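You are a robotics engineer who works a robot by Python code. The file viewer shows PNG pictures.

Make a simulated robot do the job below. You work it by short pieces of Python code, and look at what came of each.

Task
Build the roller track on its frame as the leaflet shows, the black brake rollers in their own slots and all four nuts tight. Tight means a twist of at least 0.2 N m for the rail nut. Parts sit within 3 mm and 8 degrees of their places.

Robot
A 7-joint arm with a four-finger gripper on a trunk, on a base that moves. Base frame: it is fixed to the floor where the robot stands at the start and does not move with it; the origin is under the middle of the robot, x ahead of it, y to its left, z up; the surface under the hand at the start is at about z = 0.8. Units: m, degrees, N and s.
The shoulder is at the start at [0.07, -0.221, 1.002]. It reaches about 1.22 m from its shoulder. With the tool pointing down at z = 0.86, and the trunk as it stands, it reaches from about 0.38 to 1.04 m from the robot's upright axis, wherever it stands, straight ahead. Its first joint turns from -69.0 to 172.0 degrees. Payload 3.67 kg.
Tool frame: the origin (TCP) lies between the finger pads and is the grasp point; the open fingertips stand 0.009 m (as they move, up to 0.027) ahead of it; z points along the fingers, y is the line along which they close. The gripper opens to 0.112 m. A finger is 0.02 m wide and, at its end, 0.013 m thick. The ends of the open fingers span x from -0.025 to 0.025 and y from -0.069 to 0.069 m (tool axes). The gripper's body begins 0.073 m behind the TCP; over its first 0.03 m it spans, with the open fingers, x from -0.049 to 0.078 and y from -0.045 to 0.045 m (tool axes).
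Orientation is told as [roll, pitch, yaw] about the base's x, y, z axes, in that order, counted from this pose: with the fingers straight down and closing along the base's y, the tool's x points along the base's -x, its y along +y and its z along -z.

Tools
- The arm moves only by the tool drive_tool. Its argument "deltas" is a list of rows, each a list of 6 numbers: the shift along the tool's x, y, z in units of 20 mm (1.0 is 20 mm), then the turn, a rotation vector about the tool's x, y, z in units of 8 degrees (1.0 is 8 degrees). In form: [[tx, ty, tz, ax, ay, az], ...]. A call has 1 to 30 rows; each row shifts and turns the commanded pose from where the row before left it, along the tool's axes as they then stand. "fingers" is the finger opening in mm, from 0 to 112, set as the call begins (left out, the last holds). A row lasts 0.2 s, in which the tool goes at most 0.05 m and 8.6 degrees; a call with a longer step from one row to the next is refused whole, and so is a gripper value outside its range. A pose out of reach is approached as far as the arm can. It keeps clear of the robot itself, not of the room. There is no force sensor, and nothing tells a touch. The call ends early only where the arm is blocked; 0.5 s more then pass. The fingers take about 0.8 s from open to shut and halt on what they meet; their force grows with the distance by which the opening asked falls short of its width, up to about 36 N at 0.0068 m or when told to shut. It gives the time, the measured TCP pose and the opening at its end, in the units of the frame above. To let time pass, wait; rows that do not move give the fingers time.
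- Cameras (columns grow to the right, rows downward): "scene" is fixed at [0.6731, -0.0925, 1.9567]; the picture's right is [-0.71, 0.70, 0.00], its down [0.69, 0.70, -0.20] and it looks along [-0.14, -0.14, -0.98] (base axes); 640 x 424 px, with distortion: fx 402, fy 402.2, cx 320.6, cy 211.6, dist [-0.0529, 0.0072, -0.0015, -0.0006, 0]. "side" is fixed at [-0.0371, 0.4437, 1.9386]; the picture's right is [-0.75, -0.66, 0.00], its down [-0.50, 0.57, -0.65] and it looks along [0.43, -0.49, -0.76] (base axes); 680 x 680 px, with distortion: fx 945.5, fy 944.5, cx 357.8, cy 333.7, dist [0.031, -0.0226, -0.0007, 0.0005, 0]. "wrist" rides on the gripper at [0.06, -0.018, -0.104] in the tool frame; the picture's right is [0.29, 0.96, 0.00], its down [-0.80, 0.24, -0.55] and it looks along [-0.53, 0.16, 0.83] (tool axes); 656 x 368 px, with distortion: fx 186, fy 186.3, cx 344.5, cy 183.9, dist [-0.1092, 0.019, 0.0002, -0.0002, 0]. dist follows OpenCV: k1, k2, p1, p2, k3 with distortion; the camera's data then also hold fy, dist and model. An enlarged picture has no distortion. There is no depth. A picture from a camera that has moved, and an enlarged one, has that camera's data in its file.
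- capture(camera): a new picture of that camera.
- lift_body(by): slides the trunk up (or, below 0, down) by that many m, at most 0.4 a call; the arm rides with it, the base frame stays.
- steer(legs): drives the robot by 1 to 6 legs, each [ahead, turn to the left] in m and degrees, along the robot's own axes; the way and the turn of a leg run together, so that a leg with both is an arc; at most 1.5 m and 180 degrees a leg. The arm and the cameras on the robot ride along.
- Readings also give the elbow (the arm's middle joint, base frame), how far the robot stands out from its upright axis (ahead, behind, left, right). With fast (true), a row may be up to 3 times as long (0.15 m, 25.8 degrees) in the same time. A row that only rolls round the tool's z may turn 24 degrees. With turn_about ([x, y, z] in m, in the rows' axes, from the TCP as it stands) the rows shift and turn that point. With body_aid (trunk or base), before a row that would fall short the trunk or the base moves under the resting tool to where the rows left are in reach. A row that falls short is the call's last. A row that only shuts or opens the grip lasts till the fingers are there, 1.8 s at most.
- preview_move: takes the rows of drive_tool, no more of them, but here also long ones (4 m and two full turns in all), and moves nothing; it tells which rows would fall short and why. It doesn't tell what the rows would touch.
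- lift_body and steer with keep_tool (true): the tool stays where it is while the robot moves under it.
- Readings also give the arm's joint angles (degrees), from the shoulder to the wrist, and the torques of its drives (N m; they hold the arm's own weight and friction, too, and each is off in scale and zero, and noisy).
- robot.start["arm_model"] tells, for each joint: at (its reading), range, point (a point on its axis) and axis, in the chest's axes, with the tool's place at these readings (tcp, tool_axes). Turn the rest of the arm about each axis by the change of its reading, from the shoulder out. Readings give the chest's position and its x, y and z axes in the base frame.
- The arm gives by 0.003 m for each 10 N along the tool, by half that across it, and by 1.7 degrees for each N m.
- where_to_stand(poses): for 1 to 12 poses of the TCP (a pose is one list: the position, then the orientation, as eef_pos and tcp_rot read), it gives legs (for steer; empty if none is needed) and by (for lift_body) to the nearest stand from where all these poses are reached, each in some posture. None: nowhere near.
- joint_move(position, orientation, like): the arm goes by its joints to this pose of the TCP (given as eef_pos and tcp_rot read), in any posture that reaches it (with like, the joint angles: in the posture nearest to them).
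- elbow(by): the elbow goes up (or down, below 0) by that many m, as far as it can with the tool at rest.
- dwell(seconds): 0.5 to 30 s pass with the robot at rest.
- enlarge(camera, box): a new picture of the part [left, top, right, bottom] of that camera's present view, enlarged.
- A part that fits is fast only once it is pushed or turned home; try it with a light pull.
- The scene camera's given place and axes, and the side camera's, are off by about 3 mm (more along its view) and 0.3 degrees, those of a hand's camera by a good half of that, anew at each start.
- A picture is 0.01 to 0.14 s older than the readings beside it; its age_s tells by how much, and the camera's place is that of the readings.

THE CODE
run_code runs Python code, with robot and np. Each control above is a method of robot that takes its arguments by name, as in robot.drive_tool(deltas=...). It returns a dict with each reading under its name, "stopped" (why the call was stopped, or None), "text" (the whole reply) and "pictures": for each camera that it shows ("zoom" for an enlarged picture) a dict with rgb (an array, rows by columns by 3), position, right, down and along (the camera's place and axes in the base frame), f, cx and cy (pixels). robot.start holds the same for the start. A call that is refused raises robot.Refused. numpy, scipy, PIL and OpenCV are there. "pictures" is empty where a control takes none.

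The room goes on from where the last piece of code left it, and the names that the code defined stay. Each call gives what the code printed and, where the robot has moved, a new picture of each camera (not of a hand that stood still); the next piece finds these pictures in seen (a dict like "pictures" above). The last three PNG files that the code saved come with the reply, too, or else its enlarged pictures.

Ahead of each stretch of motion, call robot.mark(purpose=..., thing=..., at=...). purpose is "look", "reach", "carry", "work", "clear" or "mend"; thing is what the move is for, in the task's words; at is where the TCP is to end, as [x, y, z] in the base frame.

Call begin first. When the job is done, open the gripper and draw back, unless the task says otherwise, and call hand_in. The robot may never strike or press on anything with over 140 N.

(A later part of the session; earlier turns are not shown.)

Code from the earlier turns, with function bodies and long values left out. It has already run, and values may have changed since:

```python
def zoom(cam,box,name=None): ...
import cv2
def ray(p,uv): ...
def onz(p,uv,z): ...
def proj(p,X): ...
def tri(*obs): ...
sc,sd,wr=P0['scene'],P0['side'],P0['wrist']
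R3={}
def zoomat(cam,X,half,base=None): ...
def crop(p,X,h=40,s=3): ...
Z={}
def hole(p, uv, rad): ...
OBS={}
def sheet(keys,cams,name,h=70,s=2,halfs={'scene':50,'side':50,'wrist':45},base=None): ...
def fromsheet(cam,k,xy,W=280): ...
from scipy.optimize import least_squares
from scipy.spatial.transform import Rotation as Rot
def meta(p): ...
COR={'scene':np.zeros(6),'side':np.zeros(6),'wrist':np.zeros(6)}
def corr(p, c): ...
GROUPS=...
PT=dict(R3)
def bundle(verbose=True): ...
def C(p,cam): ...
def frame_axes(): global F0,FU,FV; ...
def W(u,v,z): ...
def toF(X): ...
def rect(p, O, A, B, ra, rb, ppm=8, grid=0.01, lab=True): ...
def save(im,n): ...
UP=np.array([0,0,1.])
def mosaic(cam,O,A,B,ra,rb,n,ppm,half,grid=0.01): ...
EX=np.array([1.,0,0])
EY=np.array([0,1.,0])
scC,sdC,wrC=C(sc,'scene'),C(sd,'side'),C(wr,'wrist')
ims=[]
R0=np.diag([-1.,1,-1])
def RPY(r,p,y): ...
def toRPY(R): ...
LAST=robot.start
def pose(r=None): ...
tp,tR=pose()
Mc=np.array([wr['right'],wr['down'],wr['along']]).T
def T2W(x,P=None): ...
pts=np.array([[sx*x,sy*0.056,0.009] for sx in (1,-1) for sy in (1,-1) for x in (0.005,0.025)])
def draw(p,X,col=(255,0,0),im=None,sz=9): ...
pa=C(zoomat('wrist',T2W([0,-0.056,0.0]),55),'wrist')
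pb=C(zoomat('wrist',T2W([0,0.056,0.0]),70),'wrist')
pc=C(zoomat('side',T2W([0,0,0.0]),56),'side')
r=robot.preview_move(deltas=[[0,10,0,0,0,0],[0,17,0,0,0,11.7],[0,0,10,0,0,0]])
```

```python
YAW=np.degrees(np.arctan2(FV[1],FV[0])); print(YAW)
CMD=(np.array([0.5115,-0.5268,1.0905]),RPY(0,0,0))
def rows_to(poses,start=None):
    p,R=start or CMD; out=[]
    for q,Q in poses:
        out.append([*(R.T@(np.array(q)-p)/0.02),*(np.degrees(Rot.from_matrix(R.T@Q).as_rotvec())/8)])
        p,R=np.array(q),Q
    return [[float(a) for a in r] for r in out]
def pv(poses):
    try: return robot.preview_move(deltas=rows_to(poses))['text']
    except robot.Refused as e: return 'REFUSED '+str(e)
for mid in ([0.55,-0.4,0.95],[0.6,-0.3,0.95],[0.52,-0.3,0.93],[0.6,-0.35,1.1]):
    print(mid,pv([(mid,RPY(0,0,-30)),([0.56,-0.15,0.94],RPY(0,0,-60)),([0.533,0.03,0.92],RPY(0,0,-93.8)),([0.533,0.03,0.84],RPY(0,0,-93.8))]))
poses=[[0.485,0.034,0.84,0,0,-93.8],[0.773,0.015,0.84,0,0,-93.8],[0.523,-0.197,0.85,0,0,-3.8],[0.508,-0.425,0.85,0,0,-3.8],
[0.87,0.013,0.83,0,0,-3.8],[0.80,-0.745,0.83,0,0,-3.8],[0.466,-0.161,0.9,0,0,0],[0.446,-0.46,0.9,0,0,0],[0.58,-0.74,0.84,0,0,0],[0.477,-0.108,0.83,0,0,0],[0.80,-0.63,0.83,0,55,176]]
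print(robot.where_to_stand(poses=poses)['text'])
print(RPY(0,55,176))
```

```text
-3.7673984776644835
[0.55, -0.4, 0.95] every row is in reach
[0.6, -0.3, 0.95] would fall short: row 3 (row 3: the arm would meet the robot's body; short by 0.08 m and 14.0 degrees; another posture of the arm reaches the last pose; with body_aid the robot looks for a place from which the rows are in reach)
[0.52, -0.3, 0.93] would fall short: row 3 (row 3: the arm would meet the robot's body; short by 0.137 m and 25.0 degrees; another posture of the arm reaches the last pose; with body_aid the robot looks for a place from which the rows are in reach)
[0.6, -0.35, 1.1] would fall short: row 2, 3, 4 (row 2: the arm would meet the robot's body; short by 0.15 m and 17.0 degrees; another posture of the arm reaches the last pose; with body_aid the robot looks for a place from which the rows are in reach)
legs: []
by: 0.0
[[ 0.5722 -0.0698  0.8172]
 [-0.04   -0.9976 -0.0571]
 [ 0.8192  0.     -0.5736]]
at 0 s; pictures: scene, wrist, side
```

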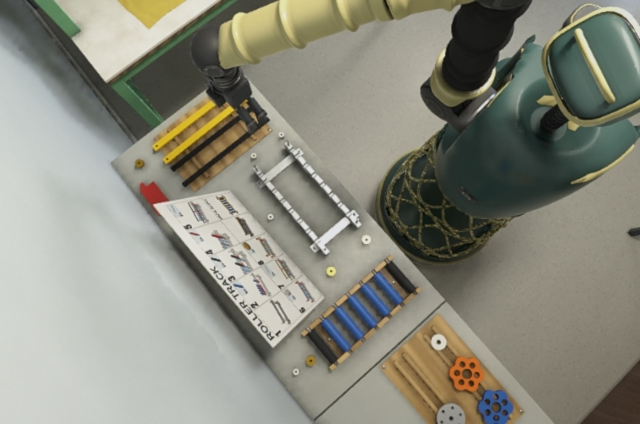

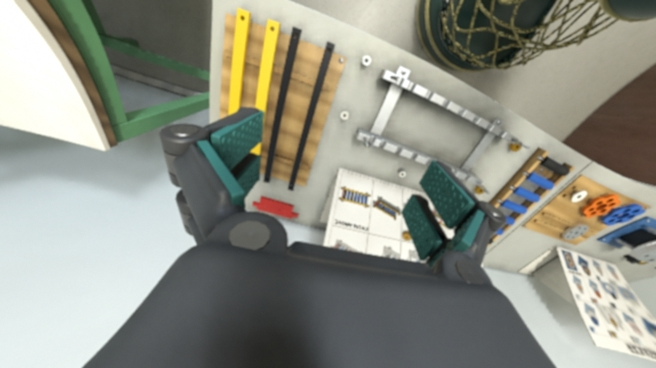

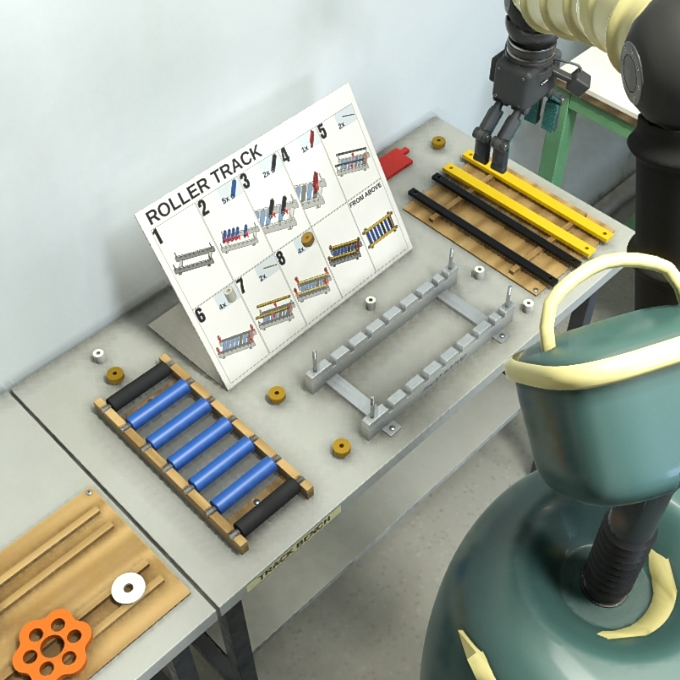

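```python
AM=robot.start['arm_model']
q0=np.array(AM['at']); AP=np.array(AM['point']); AA=np.array(AM['axis']); AA/=np.linalg.norm(AA,axis=1)[:,None]; RG=np.array(AM['range'])
CH=np.array([0,0,1.002])
def fk(q,full=False):
    R=np.eye(3); t=np.zeros(3); J=[]
    for i in range(7):
        J.append(R@AP[i]+t+CH)
        Ri=Rot.from_rotvec(AA[i]*np.radians(q[i]-q0[i])).as_matrix()
        t=R@(AP[i]-Ri@AP[i])+t; R=R@Ri
    p=R@np.array(AM['tcp'])+t+CH; Q=R@np.array(AM['tool_axes']).T
    return (p,Q,np.array(J)) if full else (p,Q)
def ik(p,Q,qi,ez=None):
    def f(q):
        a,B,J=fk(q,True)
        r=[*(a-p)*100,*Rot.from_matrix(B@Q.T).as_rotvec()*30,*((q-qi)*1e-4)]
        if ez is not None: r.append((J[3][2]-ez)*10)
        return r
    s=least_squares(f,np.clip(qi,RG[:,0]+.01,RG[:,1]-.01),bounds=(RG[:,0],RG[:,1]))
    return s.x,np.linalg.norm(s.fun[:6])
for ps in poses:
    print(ps)
    for ez in (1.45,1.35,1.25,1.15):
        q,e=ik(np.array(ps[:3]),RPY(*ps[3:]),np.array([130,30,-40,110,10,-60,0.]),ez)
        print('   ',ez,np.round(q),round(e,3),fk(q,True)[2][3])
```

```text
[0.485, 0.034, 0.84, 0, 0, -93.8]
    1.45 [152.   1.  37. 130. -33. -32. 156.] 0.0 [ 0.3364 -0.2081  1.45  ]
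    1.35 [144.  10.  45. 130. -51. -41. 172.] 0.108 [ 0.3916 -0.2878  1.4069]
    1.25 [144.  11.  45. 130. -51. -42. 172.] 0.299 [ 0.3951 -0.2926  1.4032]
    1.15 [143.  11.  46. 129. -51. -43. 172.] 0.501 [ 0.3989 -0.2977  1.3992]
[0.773, 0.015, 0.84, 0, 0, -93.8]
    1.45 [140. -12.  14.  93.   0. -46. 112.] 0.067 [ 0.421  -0.1032  1.369 ]
    1.35 [135.   0.  27.  93. -26. -49. 131.] 0.0 [ 0.4579 -0.2066  1.35  ]
    1.25 [122.  17.  52.  93. -57. -65. 152.] 0.0 [ 0.5121 -0.3428  1.25  ]
    1.15 [109.  23.  71.  93. -73. -78. 158.] 0.0 [ 0.5383 -0.3957  1.15  ]
[0.523, -0.197, 0.85, 0, 0, -3.8]
    1.45 [160. -21.  -8. 134.  41. -35. -32.] 0.0 [ 0.2685 -0.043   1.45  ]
    1.35 [160. -23.  -9. 134.  44. -37. -35.] 0.05 [ 0.2694 -0.0231  1.4412]
    1.25 [160. -23.  -9. 134.  44. -37. -35.] 0.105 [ 0.2701 -0.0231  1.4409]
    1.15 [160. -23.  -9. 134.  45. -37. -36.] 0.16 [ 0.2708 -0.0232  1.4406]
[0.508, -0.425, 0.85, 0, 0, -3.8]
    1.45 [153.  -6. -33. 130.  36. -35. -55.] 0.0 [ 0.3341 -0.1837  1.45  ]
    1.35 [138. -23. -49. 130.  61. -52. -77.] 0.0 [ 0.4151 -0.0435  1.35  ]
    1.25 [138. -23. -49. 130.  62. -53. -78.] 0.14 [ 0.4173 -0.0434  1.3478]
    1.15 [137. -23. -50. 130.  62. -53. -78.] 0.284 [ 0.4194 -0.0435  1.3457]
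[0.87, 0.013, 0.83, 0, 0, -3.8]
    1.45 [131. -12.  11.  76.   0. -54.  20.] 0.149 [ 0.4761 -0.1022  1.3065]
    1.35 [131. -12.  11.  76.   0. -54.  20.] 0.046 [ 0.4768 -0.102   1.3054]
    1.25 [131. -23.  -4.  76.  22. -56.   6.] 0.042 [ 0.4544 -0.02    1.2911]
    1.15 [131. -23.  -4.  75.  22. -56.   7.] 0.143 [ 0.4552 -0.0201  1.2901]
[0.8, -0.745, 0.83, 0, 0, -3.8]
    1.45 [128.  29. -21.  62.   0. -61. -32.] 0.261 [ 0.4416 -0.4878  1.252 ]
    1.35 [128.  29. -21.  61.   0. -61. -32.] 0.133 [ 0.4424 -0.4884  1.2503]
    1.25 [128.  30. -21.  61.   0. -61. -32.] 0.002 [ 0.4431 -0.4889  1.2486]
    1.15 [109.  10. -65.  61.  59. -76. -59.] 0.0 [ 0.5548 -0.3426  1.15  ]
[0.466, -0.161, 0.9, 0, 0, 0]
    1.45 [163.  25.  24. 139. -45. -44.  54.] 0.0 [ 0.2376 -0.4286  1.45  ]
    1.35 [152.  41.  39. 139. -60. -59.  69.] 0.0 [ 0.2852 -0.5442  1.35  ]
    1.25 [138.  50.  56. 139. -67. -73.  76.] 0.0 [ 0.3243 -0.6027  1.25  ]
    1.15 [119.  55.  77. 139. -71. -85.  81.] 0.0 [ 0.3584 -0.6293  1.15  ]
[0.446, -0.46, 0.9, 0, 0, 0]
    1.45 [154. -13. -46. 134.  42. -44. -73.] 0.0 [ 0.321 -0.131  1.45 ]
    1.35 [140. -23. -59. 134.  57. -57. -88.] 0.026 [ 0.4023 -0.0468  1.3639]
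    1.25 [139. -23. -60. 134.  58. -58. -89.] 0.208 [ 0.406  -0.0469  1.3605]
    1.15 [138. -23. -60. 133.  58. -59. -89.] 0.401 [ 0.41   -0.0471  1.3568]
[0.58, -0.74, 0.84, 0, 0, 0]
    1.45 [149.  27. -38.  95.   0. -45. -46.] 0.059 [ 0.3242 -0.4798  1.3765]
    1.35 [138.  16. -49.  95.  30. -49. -68.] 0.0 [ 0.4197 -0.3895  1.35  ]
    1.25 [120.   5. -66.  95.  59. -65. -86.] 0.0 [ 0.5215 -0.3009  1.25  ]
    1.15 [107.   1. -79.  95.  73. -78. -93.] 0.0 [ 0.5677 -0.267   1.15  ]
[0.477, -0.108, 0.83, 0, 0, 0]
    1.45 [155.  13.  25. 138. -45. -31.  59.] 0.0 [ 0.3158 -0.3246  1.45  ]
    1.35 [143.  31.  40. 138. -67. -50.  78.] 0.0 [ 0.3682 -0.4696  1.35  ]
    1.25 [130.  41.  54. 138. -74. -64.  84.] 0.0 [ 0.3998 -0.5397  1.25  ]
    1.15 [115.  47.  71. 138. -79. -77.  88.] 0.0 [ 0.422  -0.5759  1.15  ]
[0.8, -0.63, 0.83, 0, 55, 176]
    1.45 [141.  24. -27. 103. 124. -31.  32.] 0.083 [ 0.3877 -0.4503  1.3459]
    1.35 [141.  24. -27. 103. 124. -31.  32.] 0.004 [ 0.3882 -0.4507  1.3453]
    1.25 [151.  49. -10. 103. 164. -12. -32.] 0.054 [ 0.2617 -0.6187  1.2793]
    1.15 [151.  50. -10. 103. 164. -12. -32.] 0.234 [ 0.2595 -0.6221  1.276 ]
at 0 s; pictures: none, as the robot has not moved
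```

```python
from scipy.ndimage import map_coordinates, gaussian_filter1d
def slerp(A,B,t): return A@Rot.from_rotvec(Rot.from_matrix(A.T@B).as_rotvec()*t).as_matrix()
def lerp(a,b,t): return (a[0]+(b[0]-a[0])*t, slerp(a[1],b[1],t))
def plan(wps,start=None,acc=0.42,wmax=8.3,v0=0.0):
    # wps: (position, R or None, blend radius at that point, speed cap m/row on the way to it)
    P=[start or CMD]; rad=[0]; cap=[None]
    for w in wps:
        P.append((np.array(w[0],float),P[-1][1] if w[1] is None else w[1])); rad.append(w[2] if len(w)>2 else 0); cap.append(w[3] if len(w)>3 else 0.047)
    n=len(P); L=[max(np.linalg.norm(P[i+1][0]-P[i][0]),1e-9) for i in range(n-1)]
    fin=[0]*n; fout=[0]*n
    for i in range(1,n-1):
        ri,ro=(rad[i] if isinstance(rad[i],tuple) else (rad[i],rad[i]))
        fin[i]=min(ri/L[i-1],1.0 if i==1 else .5); fout[i]=min(ro/L[i],1.0 if i==n-2 else .5)
    S=[P[0]]; cp=[]
    for i in range(n-1):
        a=fout[i]; b=1-fin[i+1]
        if b>a+1e-9:
            for t in np.linspace(a,b,41)[1:]: S.append(lerp(P[i],P[i+1],t)); cp.append(cap[i+1])
        if i<n-2 and fin[i+1]>0:
            A=lerp(P[i],P[i+1],b); B=lerp(P[i+1],P[i+2],fout[i+1])
            for t in np.linspace(0,1,31)[1:]:
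                S.append(lerp(lerp(A,P[i+1],t),lerp(P[i+1],B,t),t)); cp.append(cap[i+1]*(1-t)+cap[i+2]*t)
    dp=np.array([np.linalg.norm(S[i+1][0]-S[i][0]) for i in range(len(S)-1)])
    da=np.array([np.degrees(Rot.from_matrix(S[i][1].T@S[i+1][1]).magnitude()) for i in range(len(S)-1)])
    ds=np.maximum(np.maximum(dp/0.047,da/wmax),1e-9)
    vm=np.minimum(1,np.array(cp)*ds/np.maximum(dp,1e-12))
    v=np.r_[0,np.minimum(vm[:-1],vm[1:]),0]
    for i in range(len(ds)): v[i+1]=min(v[i+1],np.sqrt(v[i]**2+2*acc*ds[i]))
    for i in range(len(ds)-1,-1,-1): v[i]=min(v[i],np.sqrt(v[i+1]**2+2*acc*ds[i]))
    T=np.r_[0,np.cumsum(ds/np.maximum((v[:-1]+v[1:])/2,1e-6))]
    N=max(1,int(np.ceil(T[-1]))); out=[]
    for t in np.linspace(0,T[-1],N+1)[1:]:
        i=min(np.searchsorted(T,t)-1,len(ds)-1); out.append(lerp(S[i],S[i+1],min(1,(t-T[i])/(T[i+1]-T[i]))))
    return out
LOG=[]
def report(r):
    p,R=pose(r); e=p-CMD[0]; a=np.degrees(Rot.from_matrix(R@CMD[1].T).as_rotvec())
    print('t %.1f'%r['clock'],'pos',p,'err mm',np.round(e*1000,1),'rot err',np.round(a,2),'open',r['opening'],'stopped',r['stopped'])
    print('   q',r['joint angles'],'tau',r['joint torques'])
def drive(poses,fingers=None,quiet=False,**kw):
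    global CMD,LAST
    for i in range(0,len(poses),30):
        ch=poses[i:i+30]; rows=rows_to(ch)
        a=dict(deltas=rows,**kw)
        if fingers is not None and i==0: a['fingers']=float(fingers)
        r=robot.drive_tool(**a); LAST=r; CMD=(np.array(ch[-1][0],float),ch[-1][1]); LOG.append((CMD,{k:v for k,v in r.items() if k!='pictures'}))
        if r['stopped'] or 'short' in r['text']:
            print(r['text']); raise RuntimeError('stopped')
    if not quiet: report(r)
    return r
def check(poses):
    if len(poses)>30: poses=poses[1::2]+[poses[-1]] if len(poses)%2 else poses[1::2]
    return pv(poses)
def go(wps,fingers=None,quiet=False,**kw):
    ps=plan(wps,**kw); t=check(ps)
    if 'every row is in reach' not in t: print(t); raise RuntimeError('preview')
    return drive(ps,fingers,quiet)
def grip(mm,n=1,quiet=False): return drive([CMD]*n,mm,quiet)
def mark(purpose,thing,at): robot.mark(purpose=purpose,thing=thing,at=[round(float(a),4) for a in at])
# edge finder: for image points with normals, where is the strongest colour step
def edges(p,uv,nn,rng,sig=1.0,sign=0):
    img=p['rgb'].astype(float); s=np.arange(-rng,rng+.01,.25); out=[];st=[]
    for q,n in zip(uv,nn):
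        t=np.array([-n[1],n[0]]); prof=0
        for o in (-1.5,0,1.5):
            xy=q+o*t+s[:,None]*n
            prof=prof+np.stack([map_coordinates(img[...,c],[xy[:,1],xy[:,0]],order=1,mode='nearest') for c in range(3)],1)/3
        g=gaussian_filter1d(prof,sig*4,axis=0,order=1,mode='nearest')*4
        m=np.linalg.norm(g,axis=1) if sign==0 else sign*g.sum(1)
        i=int(np.argmax(m)); out.append(s[i]); st.append(m[i])
    return np.array(out),np.array(st)
def roller_lines(p,c,ax,r=0.012,L=0.102,ts=np.linspace(-.042,.042,12)):
    # silhouette points of a cylinder and outward directions
    d=p['position']-c; d=d-(d@ax)*ax; D=np.linalg.norm(d); e=d/D; f=np.cross(ax,e); X=[];N=[]
    for s in (1,-1):
        n=e*r/D+s*f*np.sqrt(1-(r/D)**2)
        for t in ts: X.append(c+ax*t+r*n); N.append(n)
    return np.array(X),np.array(N)
def circ(c,ax,r,n=60):
    a=np.cross(ax,[0,0,1.]) if abs(ax[2])<.9 else np.cross(ax,[0,1.,0]); a/=np.linalg.norm(a); b=np.cross(ax,a); t=np.linspace(0,2*np.pi,n,endpoint=False)
    return c+r*(np.cos(t)[:,None]*a+np.sin(t)[:,None]*b)
def dots(im,p,X,col=(255,0,0)):
    for q in np.atleast_2d(proj(p,X)):
        x,y=int(round(q[0])),int(round(q[1]))
        if 0<=x<im.shape[1] and 0<=y<im.shape[0]: im[y,x]=col
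    return im
def drawroller(p,c,ax,im=None,L=0.102):
    im=p['rgb'].copy() if im is None else im
    dots(im,p,roller_lines(p,c,ax,ts=np.linspace(-L/2,L/2,60))[0])
    for s in (1,-1):
        dots(im,p,circ(c+s*ax*L/2,ax,.012,90)); dots(im,p,circ(c+s*ax*.065,ax,.004,40),(0,255,0))
    return im
RK=[np.array([0.6289,0.0244,0.8185])+FV*0.048*(i-3) for i in range(7)]
ims=[]
for i in (1,5):
    for cam in ('scene','side'):
        p=C(zoomat(cam,RK[i],48 if cam=='side' else 36),cam); im=drawroller(p,RK[i],FU)
        ims.append(cv2.copyMakeBorder(im,0,680-im.shape[0],0,680-im.shape[1],cv2.BORDER_CONSTANT))
save(np.vstack([np.hstack(ims[:2]),np.hstack(ims[2:])]),'a.png')
ps=plan([([0.55,-0.38,0.97],RPY(0,0,-25),0.1),([0.545,0.03,0.94],RPY(0,0,YAW-90),0.06),([*RK[1][:2],0.885],None)])
print(len(ps),check(ps))
```

```text
16 would fall short: row 9, 10, 11, 12, 13, 14 (row 9: the arm would meet the robot's body; short by 0.042 m and 7.0 degrees; another posture of the arm reaches the last pose; with body_aid the robot looks for a place from which the rows are in reach)
at 0 s; pictures: scene, wrist, side, a.png
```

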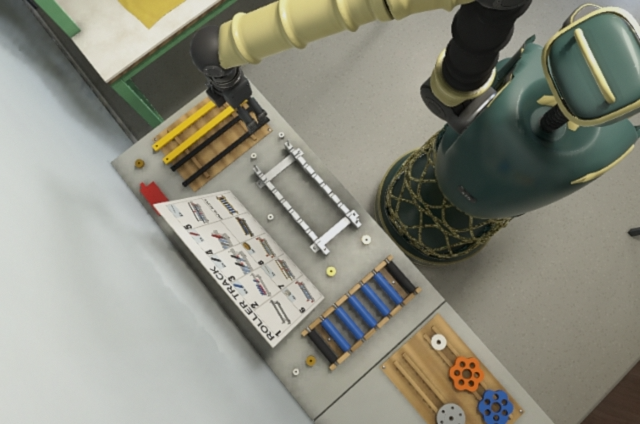

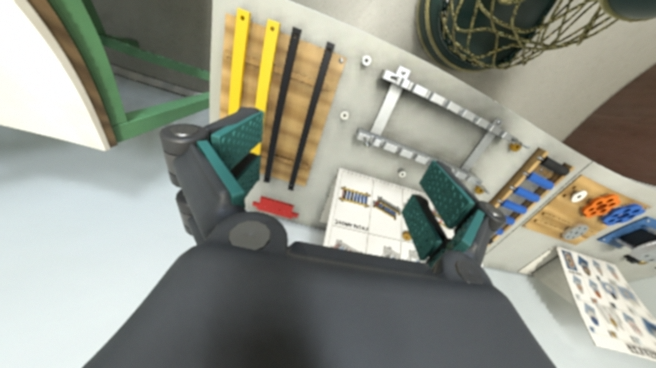

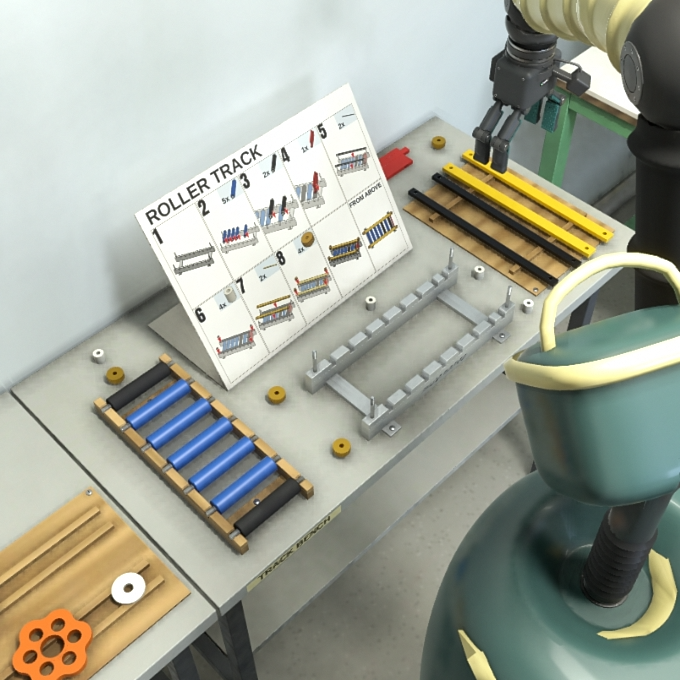

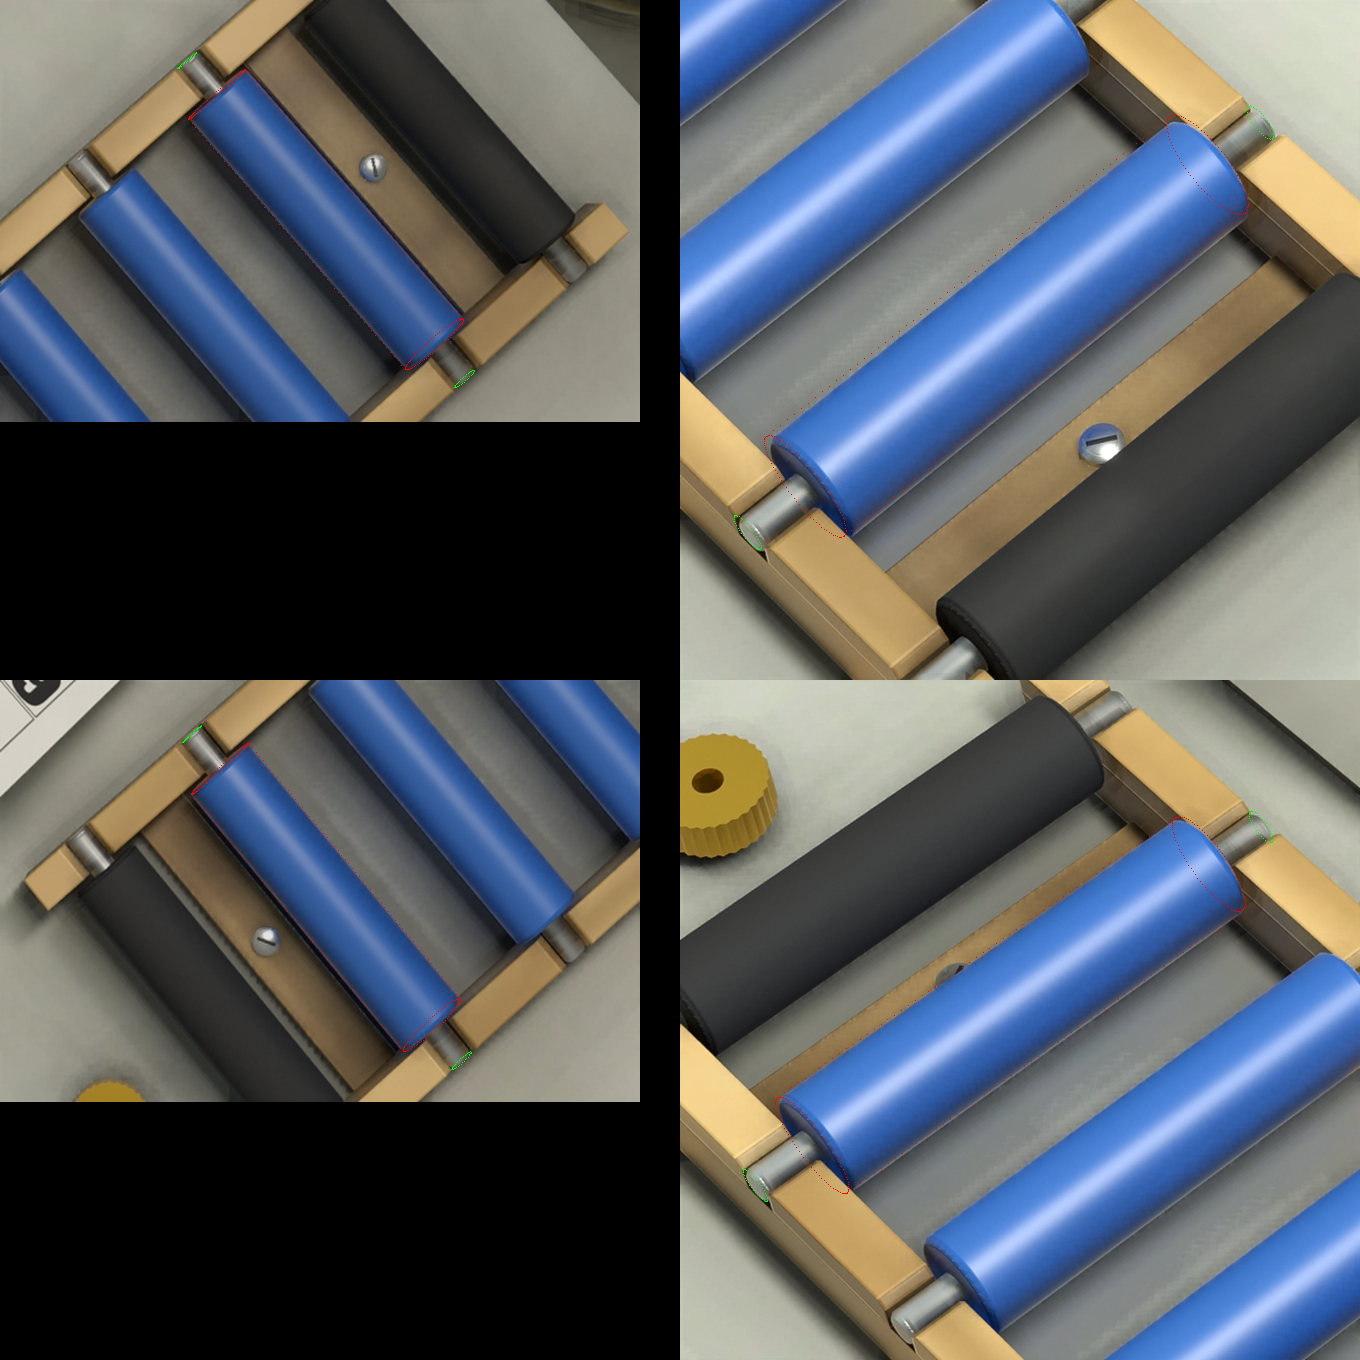

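```python
print('leaf botL',toF(onz(sdC,(228,389),0.802)),'topL',toF(onz(sdC,(135,213),1.0604)),'botR',toF([0.6598,-0.4917,0.8063]),'topR',toF([0.812,-0.502,1.0604]),'back',toF(onz(sdC,(148,327),0.8)))
tgt=np.array([*RK[1][:2],0.95])
for ez in (1.46,1.44,1.42,1.40,1.38):
    q,e=ik(tgt,RPY(0,0,YAW-90),np.array([150,10,45,120,-40,-45,150.]),ez); print(ez,np.round(q),e,fk(q,True)[2][3])
q,e=ik(tgt,RPY(0,0,YAW-90),np.array([150,10,45,120,-40,-45,150.]),1.43)
for t in np.linspace(0,1,11):
    p,Q,J=fk(q0+(q-q0)*t,True); print(round(t,1),p,np.round(toRPY(Q)),J[3])
```

```text
leaf botL [-0.2489  0.1477  0.802 ] topL [-0.2515  0.3004  1.0604] botR [0.1667 0.1558 0.8063] topR [0.1669 0.3084 1.0604] back [-0.2583  0.3345  0.8   ]
1.46 [155.  10.  41. 121. -31. -49. 151.] 2.924471116487017e-07 [ 0.3111 -0.2841  1.46  ]
1.44 [152.  13.  45. 121. -37. -53. 157.] 2.9326478148716925e-07 [ 0.3361 -0.3168  1.44  ]
1.42 [148.  16.  49. 121. -42. -56. 162.] 5.735127046172861e-07 [ 0.3572 -0.342   1.42  ]
1.4 [145.  19.  53. 121. -46. -59. 166.] 7.913286250669671e-07 [ 0.3756 -0.3625  1.4   ]
1.38 [142.  21.  56. 121. -50. -61. 168.] 9.644387830619427e-07 [ 0.3922 -0.3795  1.38  ]
0.0 [ 0.5111 -0.5261  1.0911] [-0. -0.  0.] [ 0.1913 -0.2245  1.5091]
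0.1 [ 0.5394 -0.4762  1.0506] [ -1.   5. -10.] [ 0.2118 -0.2357  1.5035]
0.2 [ 0.5605 -0.4233  1.0143] [ -4.   8. -19.] [ 0.2313 -0.2464  1.4972]
0.3 [ 0.5751 -0.368   0.983 ] [ -8.   9. -29.] [ 0.2498 -0.2567  1.4901]
0.4 [ 0.5836 -0.311   0.9573] [-12.   8. -38.] [ 0.2671 -0.2669  1.4825]
0.5 [ 0.5867 -0.2528  0.9378] [-14.   5. -47.] [ 0.2833 -0.2769  1.4745]
0.6 [ 0.5848 -0.1941  0.925 ] [-14.   1. -55.] [ 0.2983 -0.287   1.4661]
0.7 [ 0.5782 -0.1355  0.9195] [-12.  -2. -64.] [ 0.3121 -0.2972  1.4574]
0.8 [ 0.5672 -0.0779  0.9216] [ -8.  -4. -73.] [ 0.3249 -0.3078  1.4485]
0.9 [ 0.5521 -0.0221  0.9317] [ -4.  -3. -83.] [ 0.3365 -0.3187  1.4394]
1.0 [0.5331 0.0307 0.95  ] [ -0.   0. -94.] [ 0.347  -0.3301  1.43  ]
at 0 s; pictures: none, as the robot has not moved
```

```python
tgt=np.array([0.535,0.02,0.995]); Rg=RPY(0,0,YAW-90)
q,e=ik(tgt,Rg,np.array([150,10,45,120,-40,-45,150.]),1.45); print(np.round(q),e)
zmin=min(fk(q0+(q-q0)*t)[0][2] for t in np.linspace(0,1,21)); print('lowest',zmin)
assert zmin>0.94
mark('reach','blue roller',[*RK[1][:2],0.841])
r=robot.joint_move(position=[float(a) for a in tgt],orientation=[0,0,float(YAW-90)],like=[float(a) for a in q]); LAST=r; CMD=(tgt,Rg)
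print(r['text']); report(r); LOG.append((CMD,{k:v for k,v in r.items() if k!='pictures'}))
if not r['stopped']:
    r=go([([*RK[1][:2],0.93],None,0.03),([*RK[1][:2],0.872],None)],fingers=35)
    print(r['text'],r['pictures'].keys())
```

```text
[155.  16.  46. 120. -35. -57. 154.] 3.221215933028611e-07
lowest 0.9551737452859893
clock: 5.6
eef_pos: [0.5343, 0.0198, 0.9956]
tcp_rot: [0.3, 0.1, -93.9]
opening: 0.1117
joint angles: [157.2, 13.1, 43.0, 119.9, -30.9, -55.2, 151.0]
joint torques: [24.96, 3.05, 9.27, -13.05, -0.05, 0.12, 0.15]
elbow: [0.292, -0.3164, 1.4638]
trunk travel left (down, up): [-0.45, 0.39]
robot x, y, heading: [0.0026, 0.0024, -0.0]
stands out: [0.614, 0.28, 0.3, 0.403]
chest position: [-0.0016, -0.0006, 1.0028]
chest axes: [[1.0, 0.0, 0.0], [0.0, 1.0, 0.0003], [0.0, -0.0003, 1.0]]
t 5.6 pos [0.5343 0.0198 0.9956] err mm [-0.7 -0.2  0.6] rot err [ 0.08 -0.31 -0.13] open 0.1117 stopped None
   q [157.2, 13.1, 43.0, 119.9, -30.9, -55.2, 151.0] tau [24.96, 3.05, 9.27, -13.05, -0.05, 0.12, 0.15]
t 7.3 pos [0.5333 0.0296 0.8723] err mm [ 0.2 -1.1  0.3] rot err [ 0.09 -0.21 -0.13] open 0.0345 stopped None
   q [150.4, 5.7, 38.3, 124.1, -35.5, -40.3, 155.0] tau [29.65, 6.34, 8.53, -10.53, -0.01, 0.0, 0.16]
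clock: 7.3
eef_pos: [0.5333, 0.0296, 0.8723]
tcp_rot: [0.2, 0.1, -93.9]
opening: 0.0345
joint angles: [150.4, 5.7, 38.3, 124.1, -35.5, -40.3, 155.0]
joint torques: [29.65, 6.34, 8.53, -10.53, -0.01, 0.0, 0.16]
elbow: [0.3526, -0.2482, 1.439]
joints allow a turn about the tool's z of: [60.0, -360.0]
trunk travel left (down, up): [-0.45, 0.39]
robot x, y, heading: [0.0026, 0.0024, -0.0]
stands out: [0.597, 0.28, 0.3, 0.342]
chest position: [-0.0016, -0.0005, 1.0024]
chest axes: [[1.0, 0.0, 0.0], [0.0, 1.0, 0.0002], [0.0, -0.0002, 1.0]] dict_keys([])
at 7 s; pictures: scene, wrist, side
```

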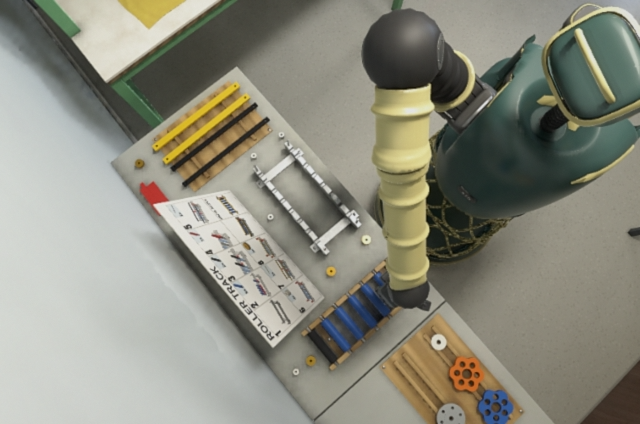

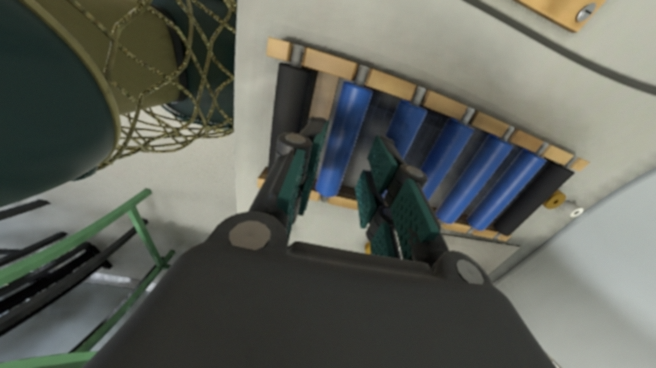

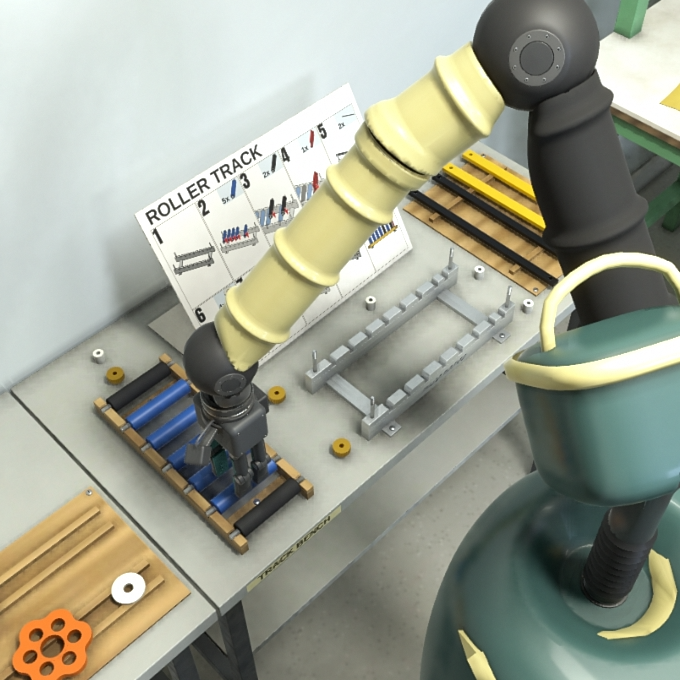

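```python
def camtool(w,P):
    M=np.array([w['right'],w['down'],w['along']]).T
    return P[1].T@(w['position']-P[0]),P[1].T@M
w1=seen['wrist']; print(camtool(w1,pose())); print('vs cmd',camtool(w1,CMD))
r=robot.capture(camera='wrist'); print(r['pictures']['wrist']['position'],w1['position'],r.get('eef_pos'))
def zc(cam,X,half): 
    return C(zoomat(cam,X,half,C(seen[cam],cam)),cam)
p=zc('wrist',RK[1]-FU*0.01,110); im=drawroller(p,RK[1],FU)
pts=np.array([[sx*x,sy*0.01725,0.026] for sx in (1,-1) for sy in (1,-1) for x in (0.005,0.025)])
im=draw(p,T2W(pts),(255,255,0),im)
p2=zc('wrist',RK[1]-FU*0.055,45); im2=drawroller(p2,RK[1],FU)
save(cv2.resize(np.vstack([im,im2]),None,fx=1.6,fy=1.6,interpolation=cv2.INTER_CUBIC),'a.png')
p=zc('side',T2W([0,0,0.0]),45); save(draw(p,T2W(pts)),'b.png')
RC=np.array([0.6289,0.0244,0])
R3['rkNL']=RC-FV*0.166-FU*0.065+UP*0.8228; R3['rkFL']=RC+FV*0.166-FU*0.065+UP*0.8228
R3['rkNR']=RC-FV*0.166+FU*0.065+UP*0.8228
R3['nutD']=PT['nutD'];R3['spD']=PT['spD']
base={c:C(seen[c],c) for c in seen}
ks=['rkNL','rkFL','rkNR','nutD','spD']
sheet(ks,['scene','side','wrist'],'c.png',halfs={'scene':40,'side':50,'wrist':35},base=base)
```

```text
(array([ 0.0609, -0.0179, -0.1025]), array([[ 0.2891, -0.7967, -0.5309],
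       [ 0.9573,  0.2398,  0.1615],
       [-0.0013, -0.5549,  0.8319]]))
vs cmd (array([ 0.0596, -0.0179, -0.1028]), array([[ 0.2869, -0.7982, -0.5298],
       [ 0.9579,  0.2361,  0.1632],
       [-0.0051, -0.5543,  0.8323]]))
[0.5192 0.0914 0.9748] [0.5192 0.0914 0.9748] None
at 7 s; pictures: a.png, b.png, c.png
```

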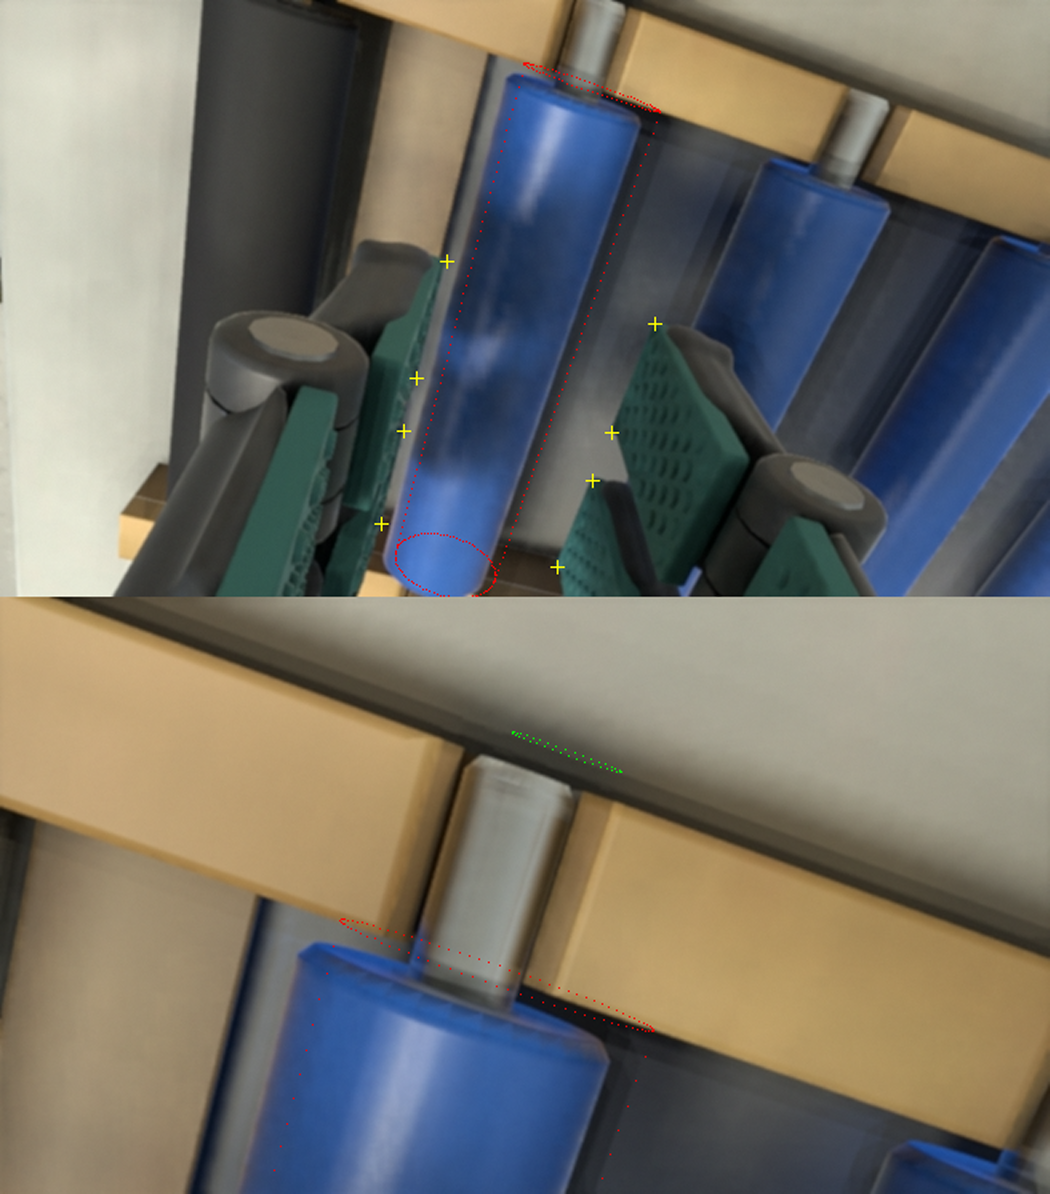

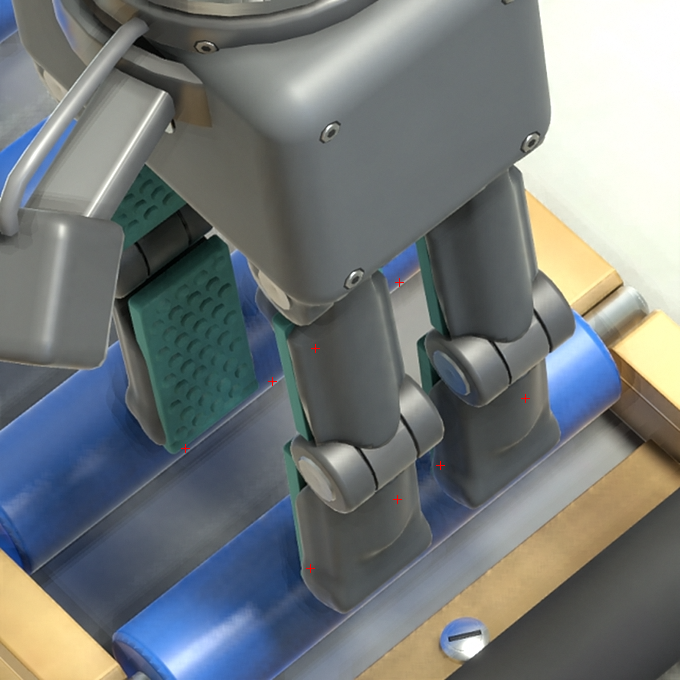

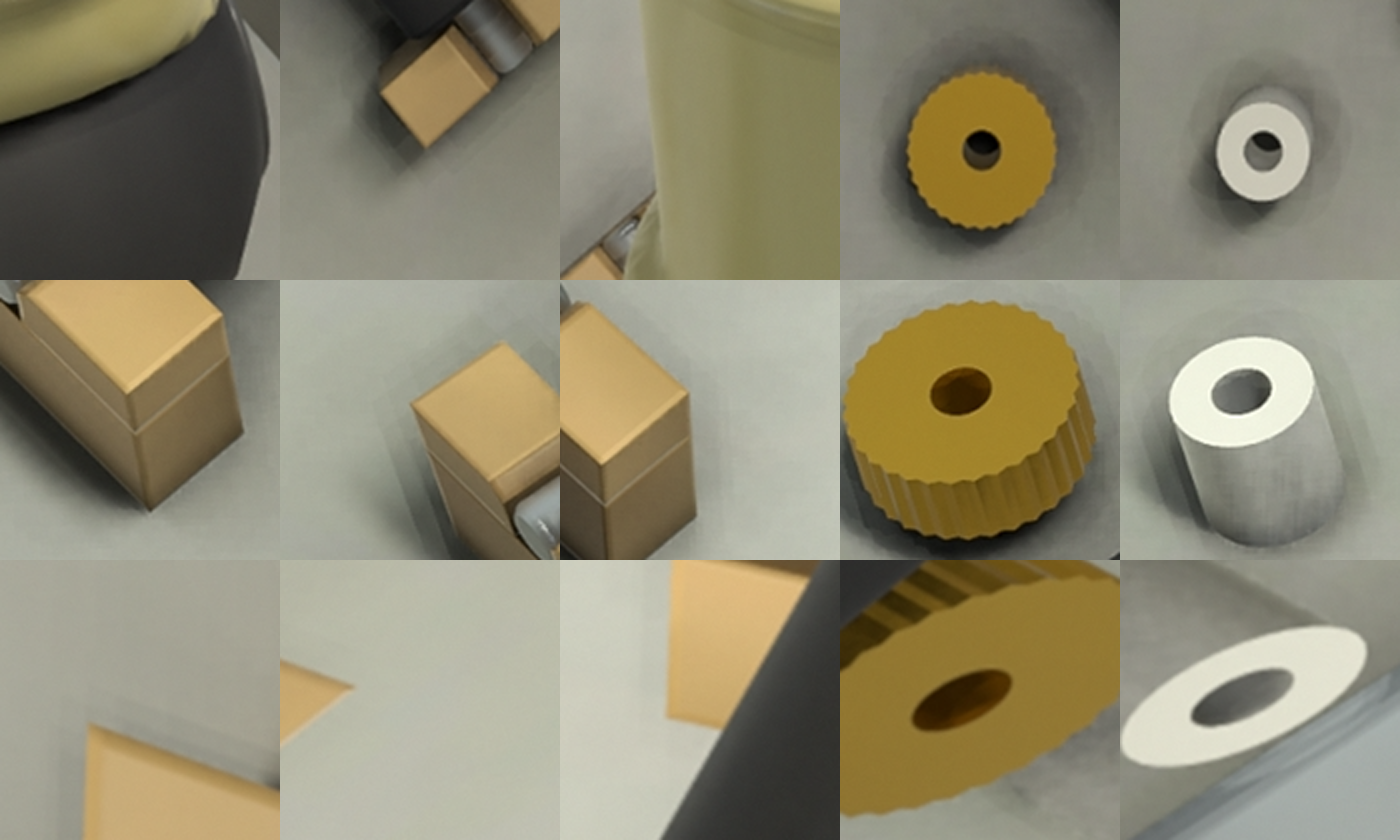

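```python
man={('side','rkNL'):(128,394),('side','rkFL'):(411,405),('side','rkNR'):(689,393),('scene','rkFL'):(426,148),
('wrist','rkNL'):(89,723),('wrist','rkFL'):(357,687),('wrist','rkNR'):(667,717),('wrist','nutD'):(962,700),('wrist','spD'):(1243,697.5)}
for (cam,k),xy in man.items(): OBS[cam if cam!='wrist' else 'wrist1',k]=(meta(Z[cam,k]),fromsheet(cam,k,xy))
for k in ('rkNL','rkFL','rkNR'): PT[k]=R3[k].copy()
GROUPS.append(['rkNL','rkFL','rkNR'])
EXTRA={}
SIGE=np.array([.0004]*3+[.0012]*3)
def bundle(verbose=True):
    keys=sorted({k[1] for k in OBS}); cams=['scene','side','wrist']
    extra=sorted({k[0] for k in OBS if k[0].startswith('wrist')})
    x0=np.r_[np.concatenate([COR[c] for c in cams]),np.concatenate([EXTRA.get(c,np.zeros(6)) for c in extra]),np.concatenate([PT[k] for k in keys])]
    n0=18+6*len(extra); O=[(c,k,meta(p),uv) for (c,k),(p,uv) in OBS.items()]
    def res(x,show=False):
        Cc={c:x[6*i:6*i+6] for i,c in enumerate(cams)}; E={c:x[18+6*i:24+6*i] for i,c in enumerate(extra)}
        X={k:x[n0+3*i:n0+3*i+3] for i,k in enumerate(keys)}; r=[]
        for c,k,p,uv in O:
            q=corr(p,Cc['wrist']+E[c] if c in E else Cc[c]); d=(X[k]-q['position'])@q['along']
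            e=(proj(q,X[k])-uv)/p['f']*d; sig=np.hypot(0.8*d/p['f'],0.00012 if k[:2]!='rk' else 0.0003)
            if show and np.linalg.norm(e)>2*sig: print('  res',c,k,e*1000)
            r+=list(e/sig)
        for c in cams: r+=list(Cc[c]/((0.55 if c=='wrist' else 1)*np.array([.002,.002,.004,.0035,.0035,.0035])))
        for c in E: r+=list(E[c]/SIGE)
        for g in GROUPS:
            g=[k for k in g if k in X]; z=np.array([X[k][2] for k in g]); r+=list((z-z.mean())/0.0001)
        r.append((np.linalg.norm(X['stFR']-X['stFL'])-.3)/.001)
        return np.array(r)
    s=least_squares(res,x0,x_scale=1e-3,loss='soft_l1',f_scale=2); x=s.x; res(x,True)
    for i,c in enumerate(cams): COR[c]=x[6*i:6*i+6].copy()
    sd_=np.sqrt(np.diag(np.linalg.inv(s.jac.T@s.jac)))
    for i,k in enumerate(keys):
        PT[k]=x[n0+3*i:n0+3*i+3].copy()
        if verbose: print(k,PT[k],np.round(sd_[n0+3*i:n0+3*i+3]*1000,1))
    for i,c in enumerate(cams): print(c,COR[c][:3]*1000,np.degrees(COR[c][3:]),'sd',np.round(sd_[6*i:6*i+3]*1000,1))
    for i,c in enumerate(extra):
        EXTRA[c]=x[18+6*i:24+6*i].copy(); print(' ',c,np.round(EXTRA[c][:3]*1000,2),np.round(np.degrees(EXTRA[c][3:]),3))
    print('cost',s.cost,len(s.fun),'stud dist',np.linalg.norm(PT['stFR']-PT['stFL'])); frame_axes(); print(F0,np.degrees(np.arctan2(FV[1],FV[0])))
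bundle()
```

```text
b1f [ 0.7306 -0.6565  0.8195] [0.8 0.8 1.5]
b1n [ 0.4309 -0.6355  0.8195] [0.9 0.9 1.5]
b2f [ 0.7366 -0.5956  0.8195] [0.8 0.8 1.5]
b2n [ 0.4371 -0.5755  0.8195] [0.9 0.8 1.5]
nutA [ 0.8001 -0.744   0.8152] [1.  1.  1.5]
nutB [ 0.6112 -0.1145  0.8152] [0.6 0.6 1.5]
nutC [ 0.4763 -0.1083  0.8152] [0.7 0.7 1.5]
nutD [0.8201 0.0199 0.8152] [0.8 0.7 1.5]
rkFL [0.7961 0.0775 0.8233] [0.8 0.7 1.5]
rkNL [0.4664 0.0991 0.8233] [0.8 0.8 1.5]
rkNR [ 0.4578 -0.0304  0.8233] [0.8 0.7 1.5]
spA [ 0.4336 -0.509   0.8172] [0.8 0.7 1.5]
spB [ 0.5373 -0.518   0.8173] [0.7 0.7 1.5]
spC [ 0.6279 -0.3471  0.8173] [0.6 0.6 1.5]
spD [0.8687 0.012  0.8173] [0.8 0.7 1.5]
stFL [ 0.5832 -0.1693  0.8853] [0.6 0.6 1.5]
stFR [ 0.5635 -0.4688  0.8853] [0.7 0.6 1.5]
stNL [ 0.4652 -0.1614  0.8853] [0.7 0.6 1.5]
stNR [ 0.4455 -0.4611  0.8853] [0.8 0.7 1.5]
y1f [ 0.7268 -0.7456  0.8195] [0.9 1.  1.6]
y1n [ 0.427  -0.7257  0.8195] [1.  1.  1.6]
y2f [ 0.7306 -0.6909  0.8195] [0.9 1.  1.6]
y2n [ 0.4305 -0.6748  0.8195] [1.  1.  1.6]
scene [ 1.1711 -0.656   1.5652] [ 0.1002 -0.125  -0.2122] sd [1.5 1.6 2. ]
side [1.2494 0.0179 2.0707] [-0.1265  0.0663  0.0542] sd [1.5 1.2 2.4]
wrist [ 0.4413  0.2196 -0.3417] [-0.0294  0.0754  0.2227] sd [0.7 0.9 1.3]
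  wrist [ 0.    0.1  -0.11] [-0.017  0.048  0.054]
  wrist1 [ 0.06 -0.08  0.1 ] [ 0.005 -0.017  0.011]
cost 12.717454202896946 174 stud dist 0.30016745545780094
[ 0.5144 -0.3152  0.8853] -3.7626305987695052
at 7 s; pictures: none, as the robot has not moved
```

```python
def ortho(M): U,_,Vt=np.linalg.svd(M); return U@Vt
MOUNTS=[camtool(wr,pose(robot.start)),camtool(w1,pose())]
def mount():
    return np.mean([m[0] for m in MOUNTS],0),ortho(np.mean([m[1] for m in MOUNTS],0))
MT=mount(); MT=(np.array([0.060,-0.0182,-0.1036]),MT[1]); print(MT)
def toolpose(w):
    # tool pose that belongs to a (raw) wrist picture
    M=ortho(np.array([w['right'],w['down'],w['along']]).T); R=M@MT[1].T
    return np.array(w['position'])-R@MT[0],R
print(toolpose(wr)[0],toRPY(toolpose(wr)[1]),toolpose(w1)[0],toRPY(toolpose(w1)[1]),CMD[0])
def padlines(op,tip):
    X=[]
    for sy in (1,-1):
        for sx in (1,-1):
            for x in np.linspace(.005,.025,30): X.append([sx*x,sy*op/2,tip])
            for z in np.linspace(tip-.04,tip,50): X+= [[sx*.005,sy*op/2,z],[sx*.025,sy*op/2,z]]
    return np.array(X)
TP=toolpose(w1); ims=[]
for y in (-0.017,0.017):
    p=zc('wrist',T2W([0.003,y,0.018],TP),62); ims.append(dots(p['rgb'].copy(),p,T2W(padlines(.0345,.026),TP)))
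save(cv2.resize(np.vstack(ims),None,fx=1.7,fy=1.7,interpolation=cv2.INTER_CUBIC),'a.png')
def fitroller(ps,c,ax,r=0.012,rng=0.003,fixz=False,ts=np.linspace(-.046,.046,24),vis=None):
    c=np.array(c,float); ax=np.array(ax,float)
    for it in range(3):
        D=[]
        for p in ps:
            X,N=roller_lines(p,c,ax,r,ts=ts); uv=proj(p,X); n=proj(p,X+N*1e-3)-uv; t=proj(p,X+ax*1e-3)-uv
            t/=np.linalg.norm(t,axis=1)[:,None]; n-=t*(n*t).sum(1)[:,None]; k=np.linalg.norm(n,axis=1); n/=k[:,None]
            H,Wd=p['rgb'].shape[:2]; ok=(uv[:,0]>5)&(uv[:,0]<Wd-5)&(uv[:,1]>5)&(uv[:,1]<H-5)
            if vis is not None: ok&=vis(p,X)
            o,st=edges(p,uv,n,np.median(k)*1e3*rng/(1+it)); ok&=st>1.0
            D.append((p,uv+o[:,None]*n,n,k,ok))
        f=np.cross(UP,ax); f/=np.linalg.norm(f); g=np.cross(ax,f)
        def upd(x):
            a=ax+f*x[2]/.05+g*x[3]/.05; return c+f*x[0]+g*x[1],a/np.linalg.norm(a)
        def res(x):
            cc,a=upd(x); R=[]
            for p,q,n,k,ok in D: R+=list((((proj(p,roller_lines(p,cc,a,r,ts=ts)[0])-q)*n).sum(1)/k)[ok]/.1)
            return np.r_[R,x[1]/(1e-5 if fixz else .002),x[3]/.0002]
        s=least_squares(res,np.zeros(4),loss='cauchy',x_scale=1e-3); c,ax=upd(s.x)
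    return c,ax,np.median(np.abs(s.fun))*.1,len(s.fun)
RC=(PT['rkNL']+PT['rkFL'])/2+FU*0.065; RK=[np.array([*RC[:2],0.8195])+FV*0.048*(i-3) for i in range(7)]
pw=zc('wrist',RK[1]-FU*0.01,110); psd=zc('side',RK[1],48)
c,ax,e,n=fitroller([pw],RK[1],FU); print(c,c-RK[1],np.degrees(np.arctan2(ax[1],ax[0])),e,n)
c,ax,e,n=fitroller([pw,psd],RK[1],FU); print(c,c-RK[1],np.degrees(np.arctan2(ax[1],ax[0])),e,n)
p2=zc('wrist',RK[1]-FU*0.055,45)
save(cv2.resize(np.vstack([drawroller(pw,c,ax),drawroller(p2,c,ax)]),None,fx=1.6,fy=1.6,interpolation=cv2.INTER_CUBIC),'b.png')
```

```text
(array([ 0.06  , -0.0182, -0.1036]), array([[ 0.2896, -0.797 , -0.53  ],
       [ 0.9571,  0.2416,  0.1598],
       [ 0.0007, -0.5536,  0.8328]]))
[ 0.5128 -0.5271  1.0899] [-0.0341 -0.0478 -0.0673] [0.5338 0.0303 0.8713] [  0.334    0.0479 -93.9329] [0.5331 0.0307 0.872 ]
[0.5314 0.0297 0.8178] [ 0.0003 -0.     -0.0017] -93.76864027390025 0.0436592778875341 50
[0.531  0.0298 0.8207] [-0.0001  0.      0.0012] -94.14028154675997 0.1562532509570676 95
at 7 s; pictures: a.png, b.png
```

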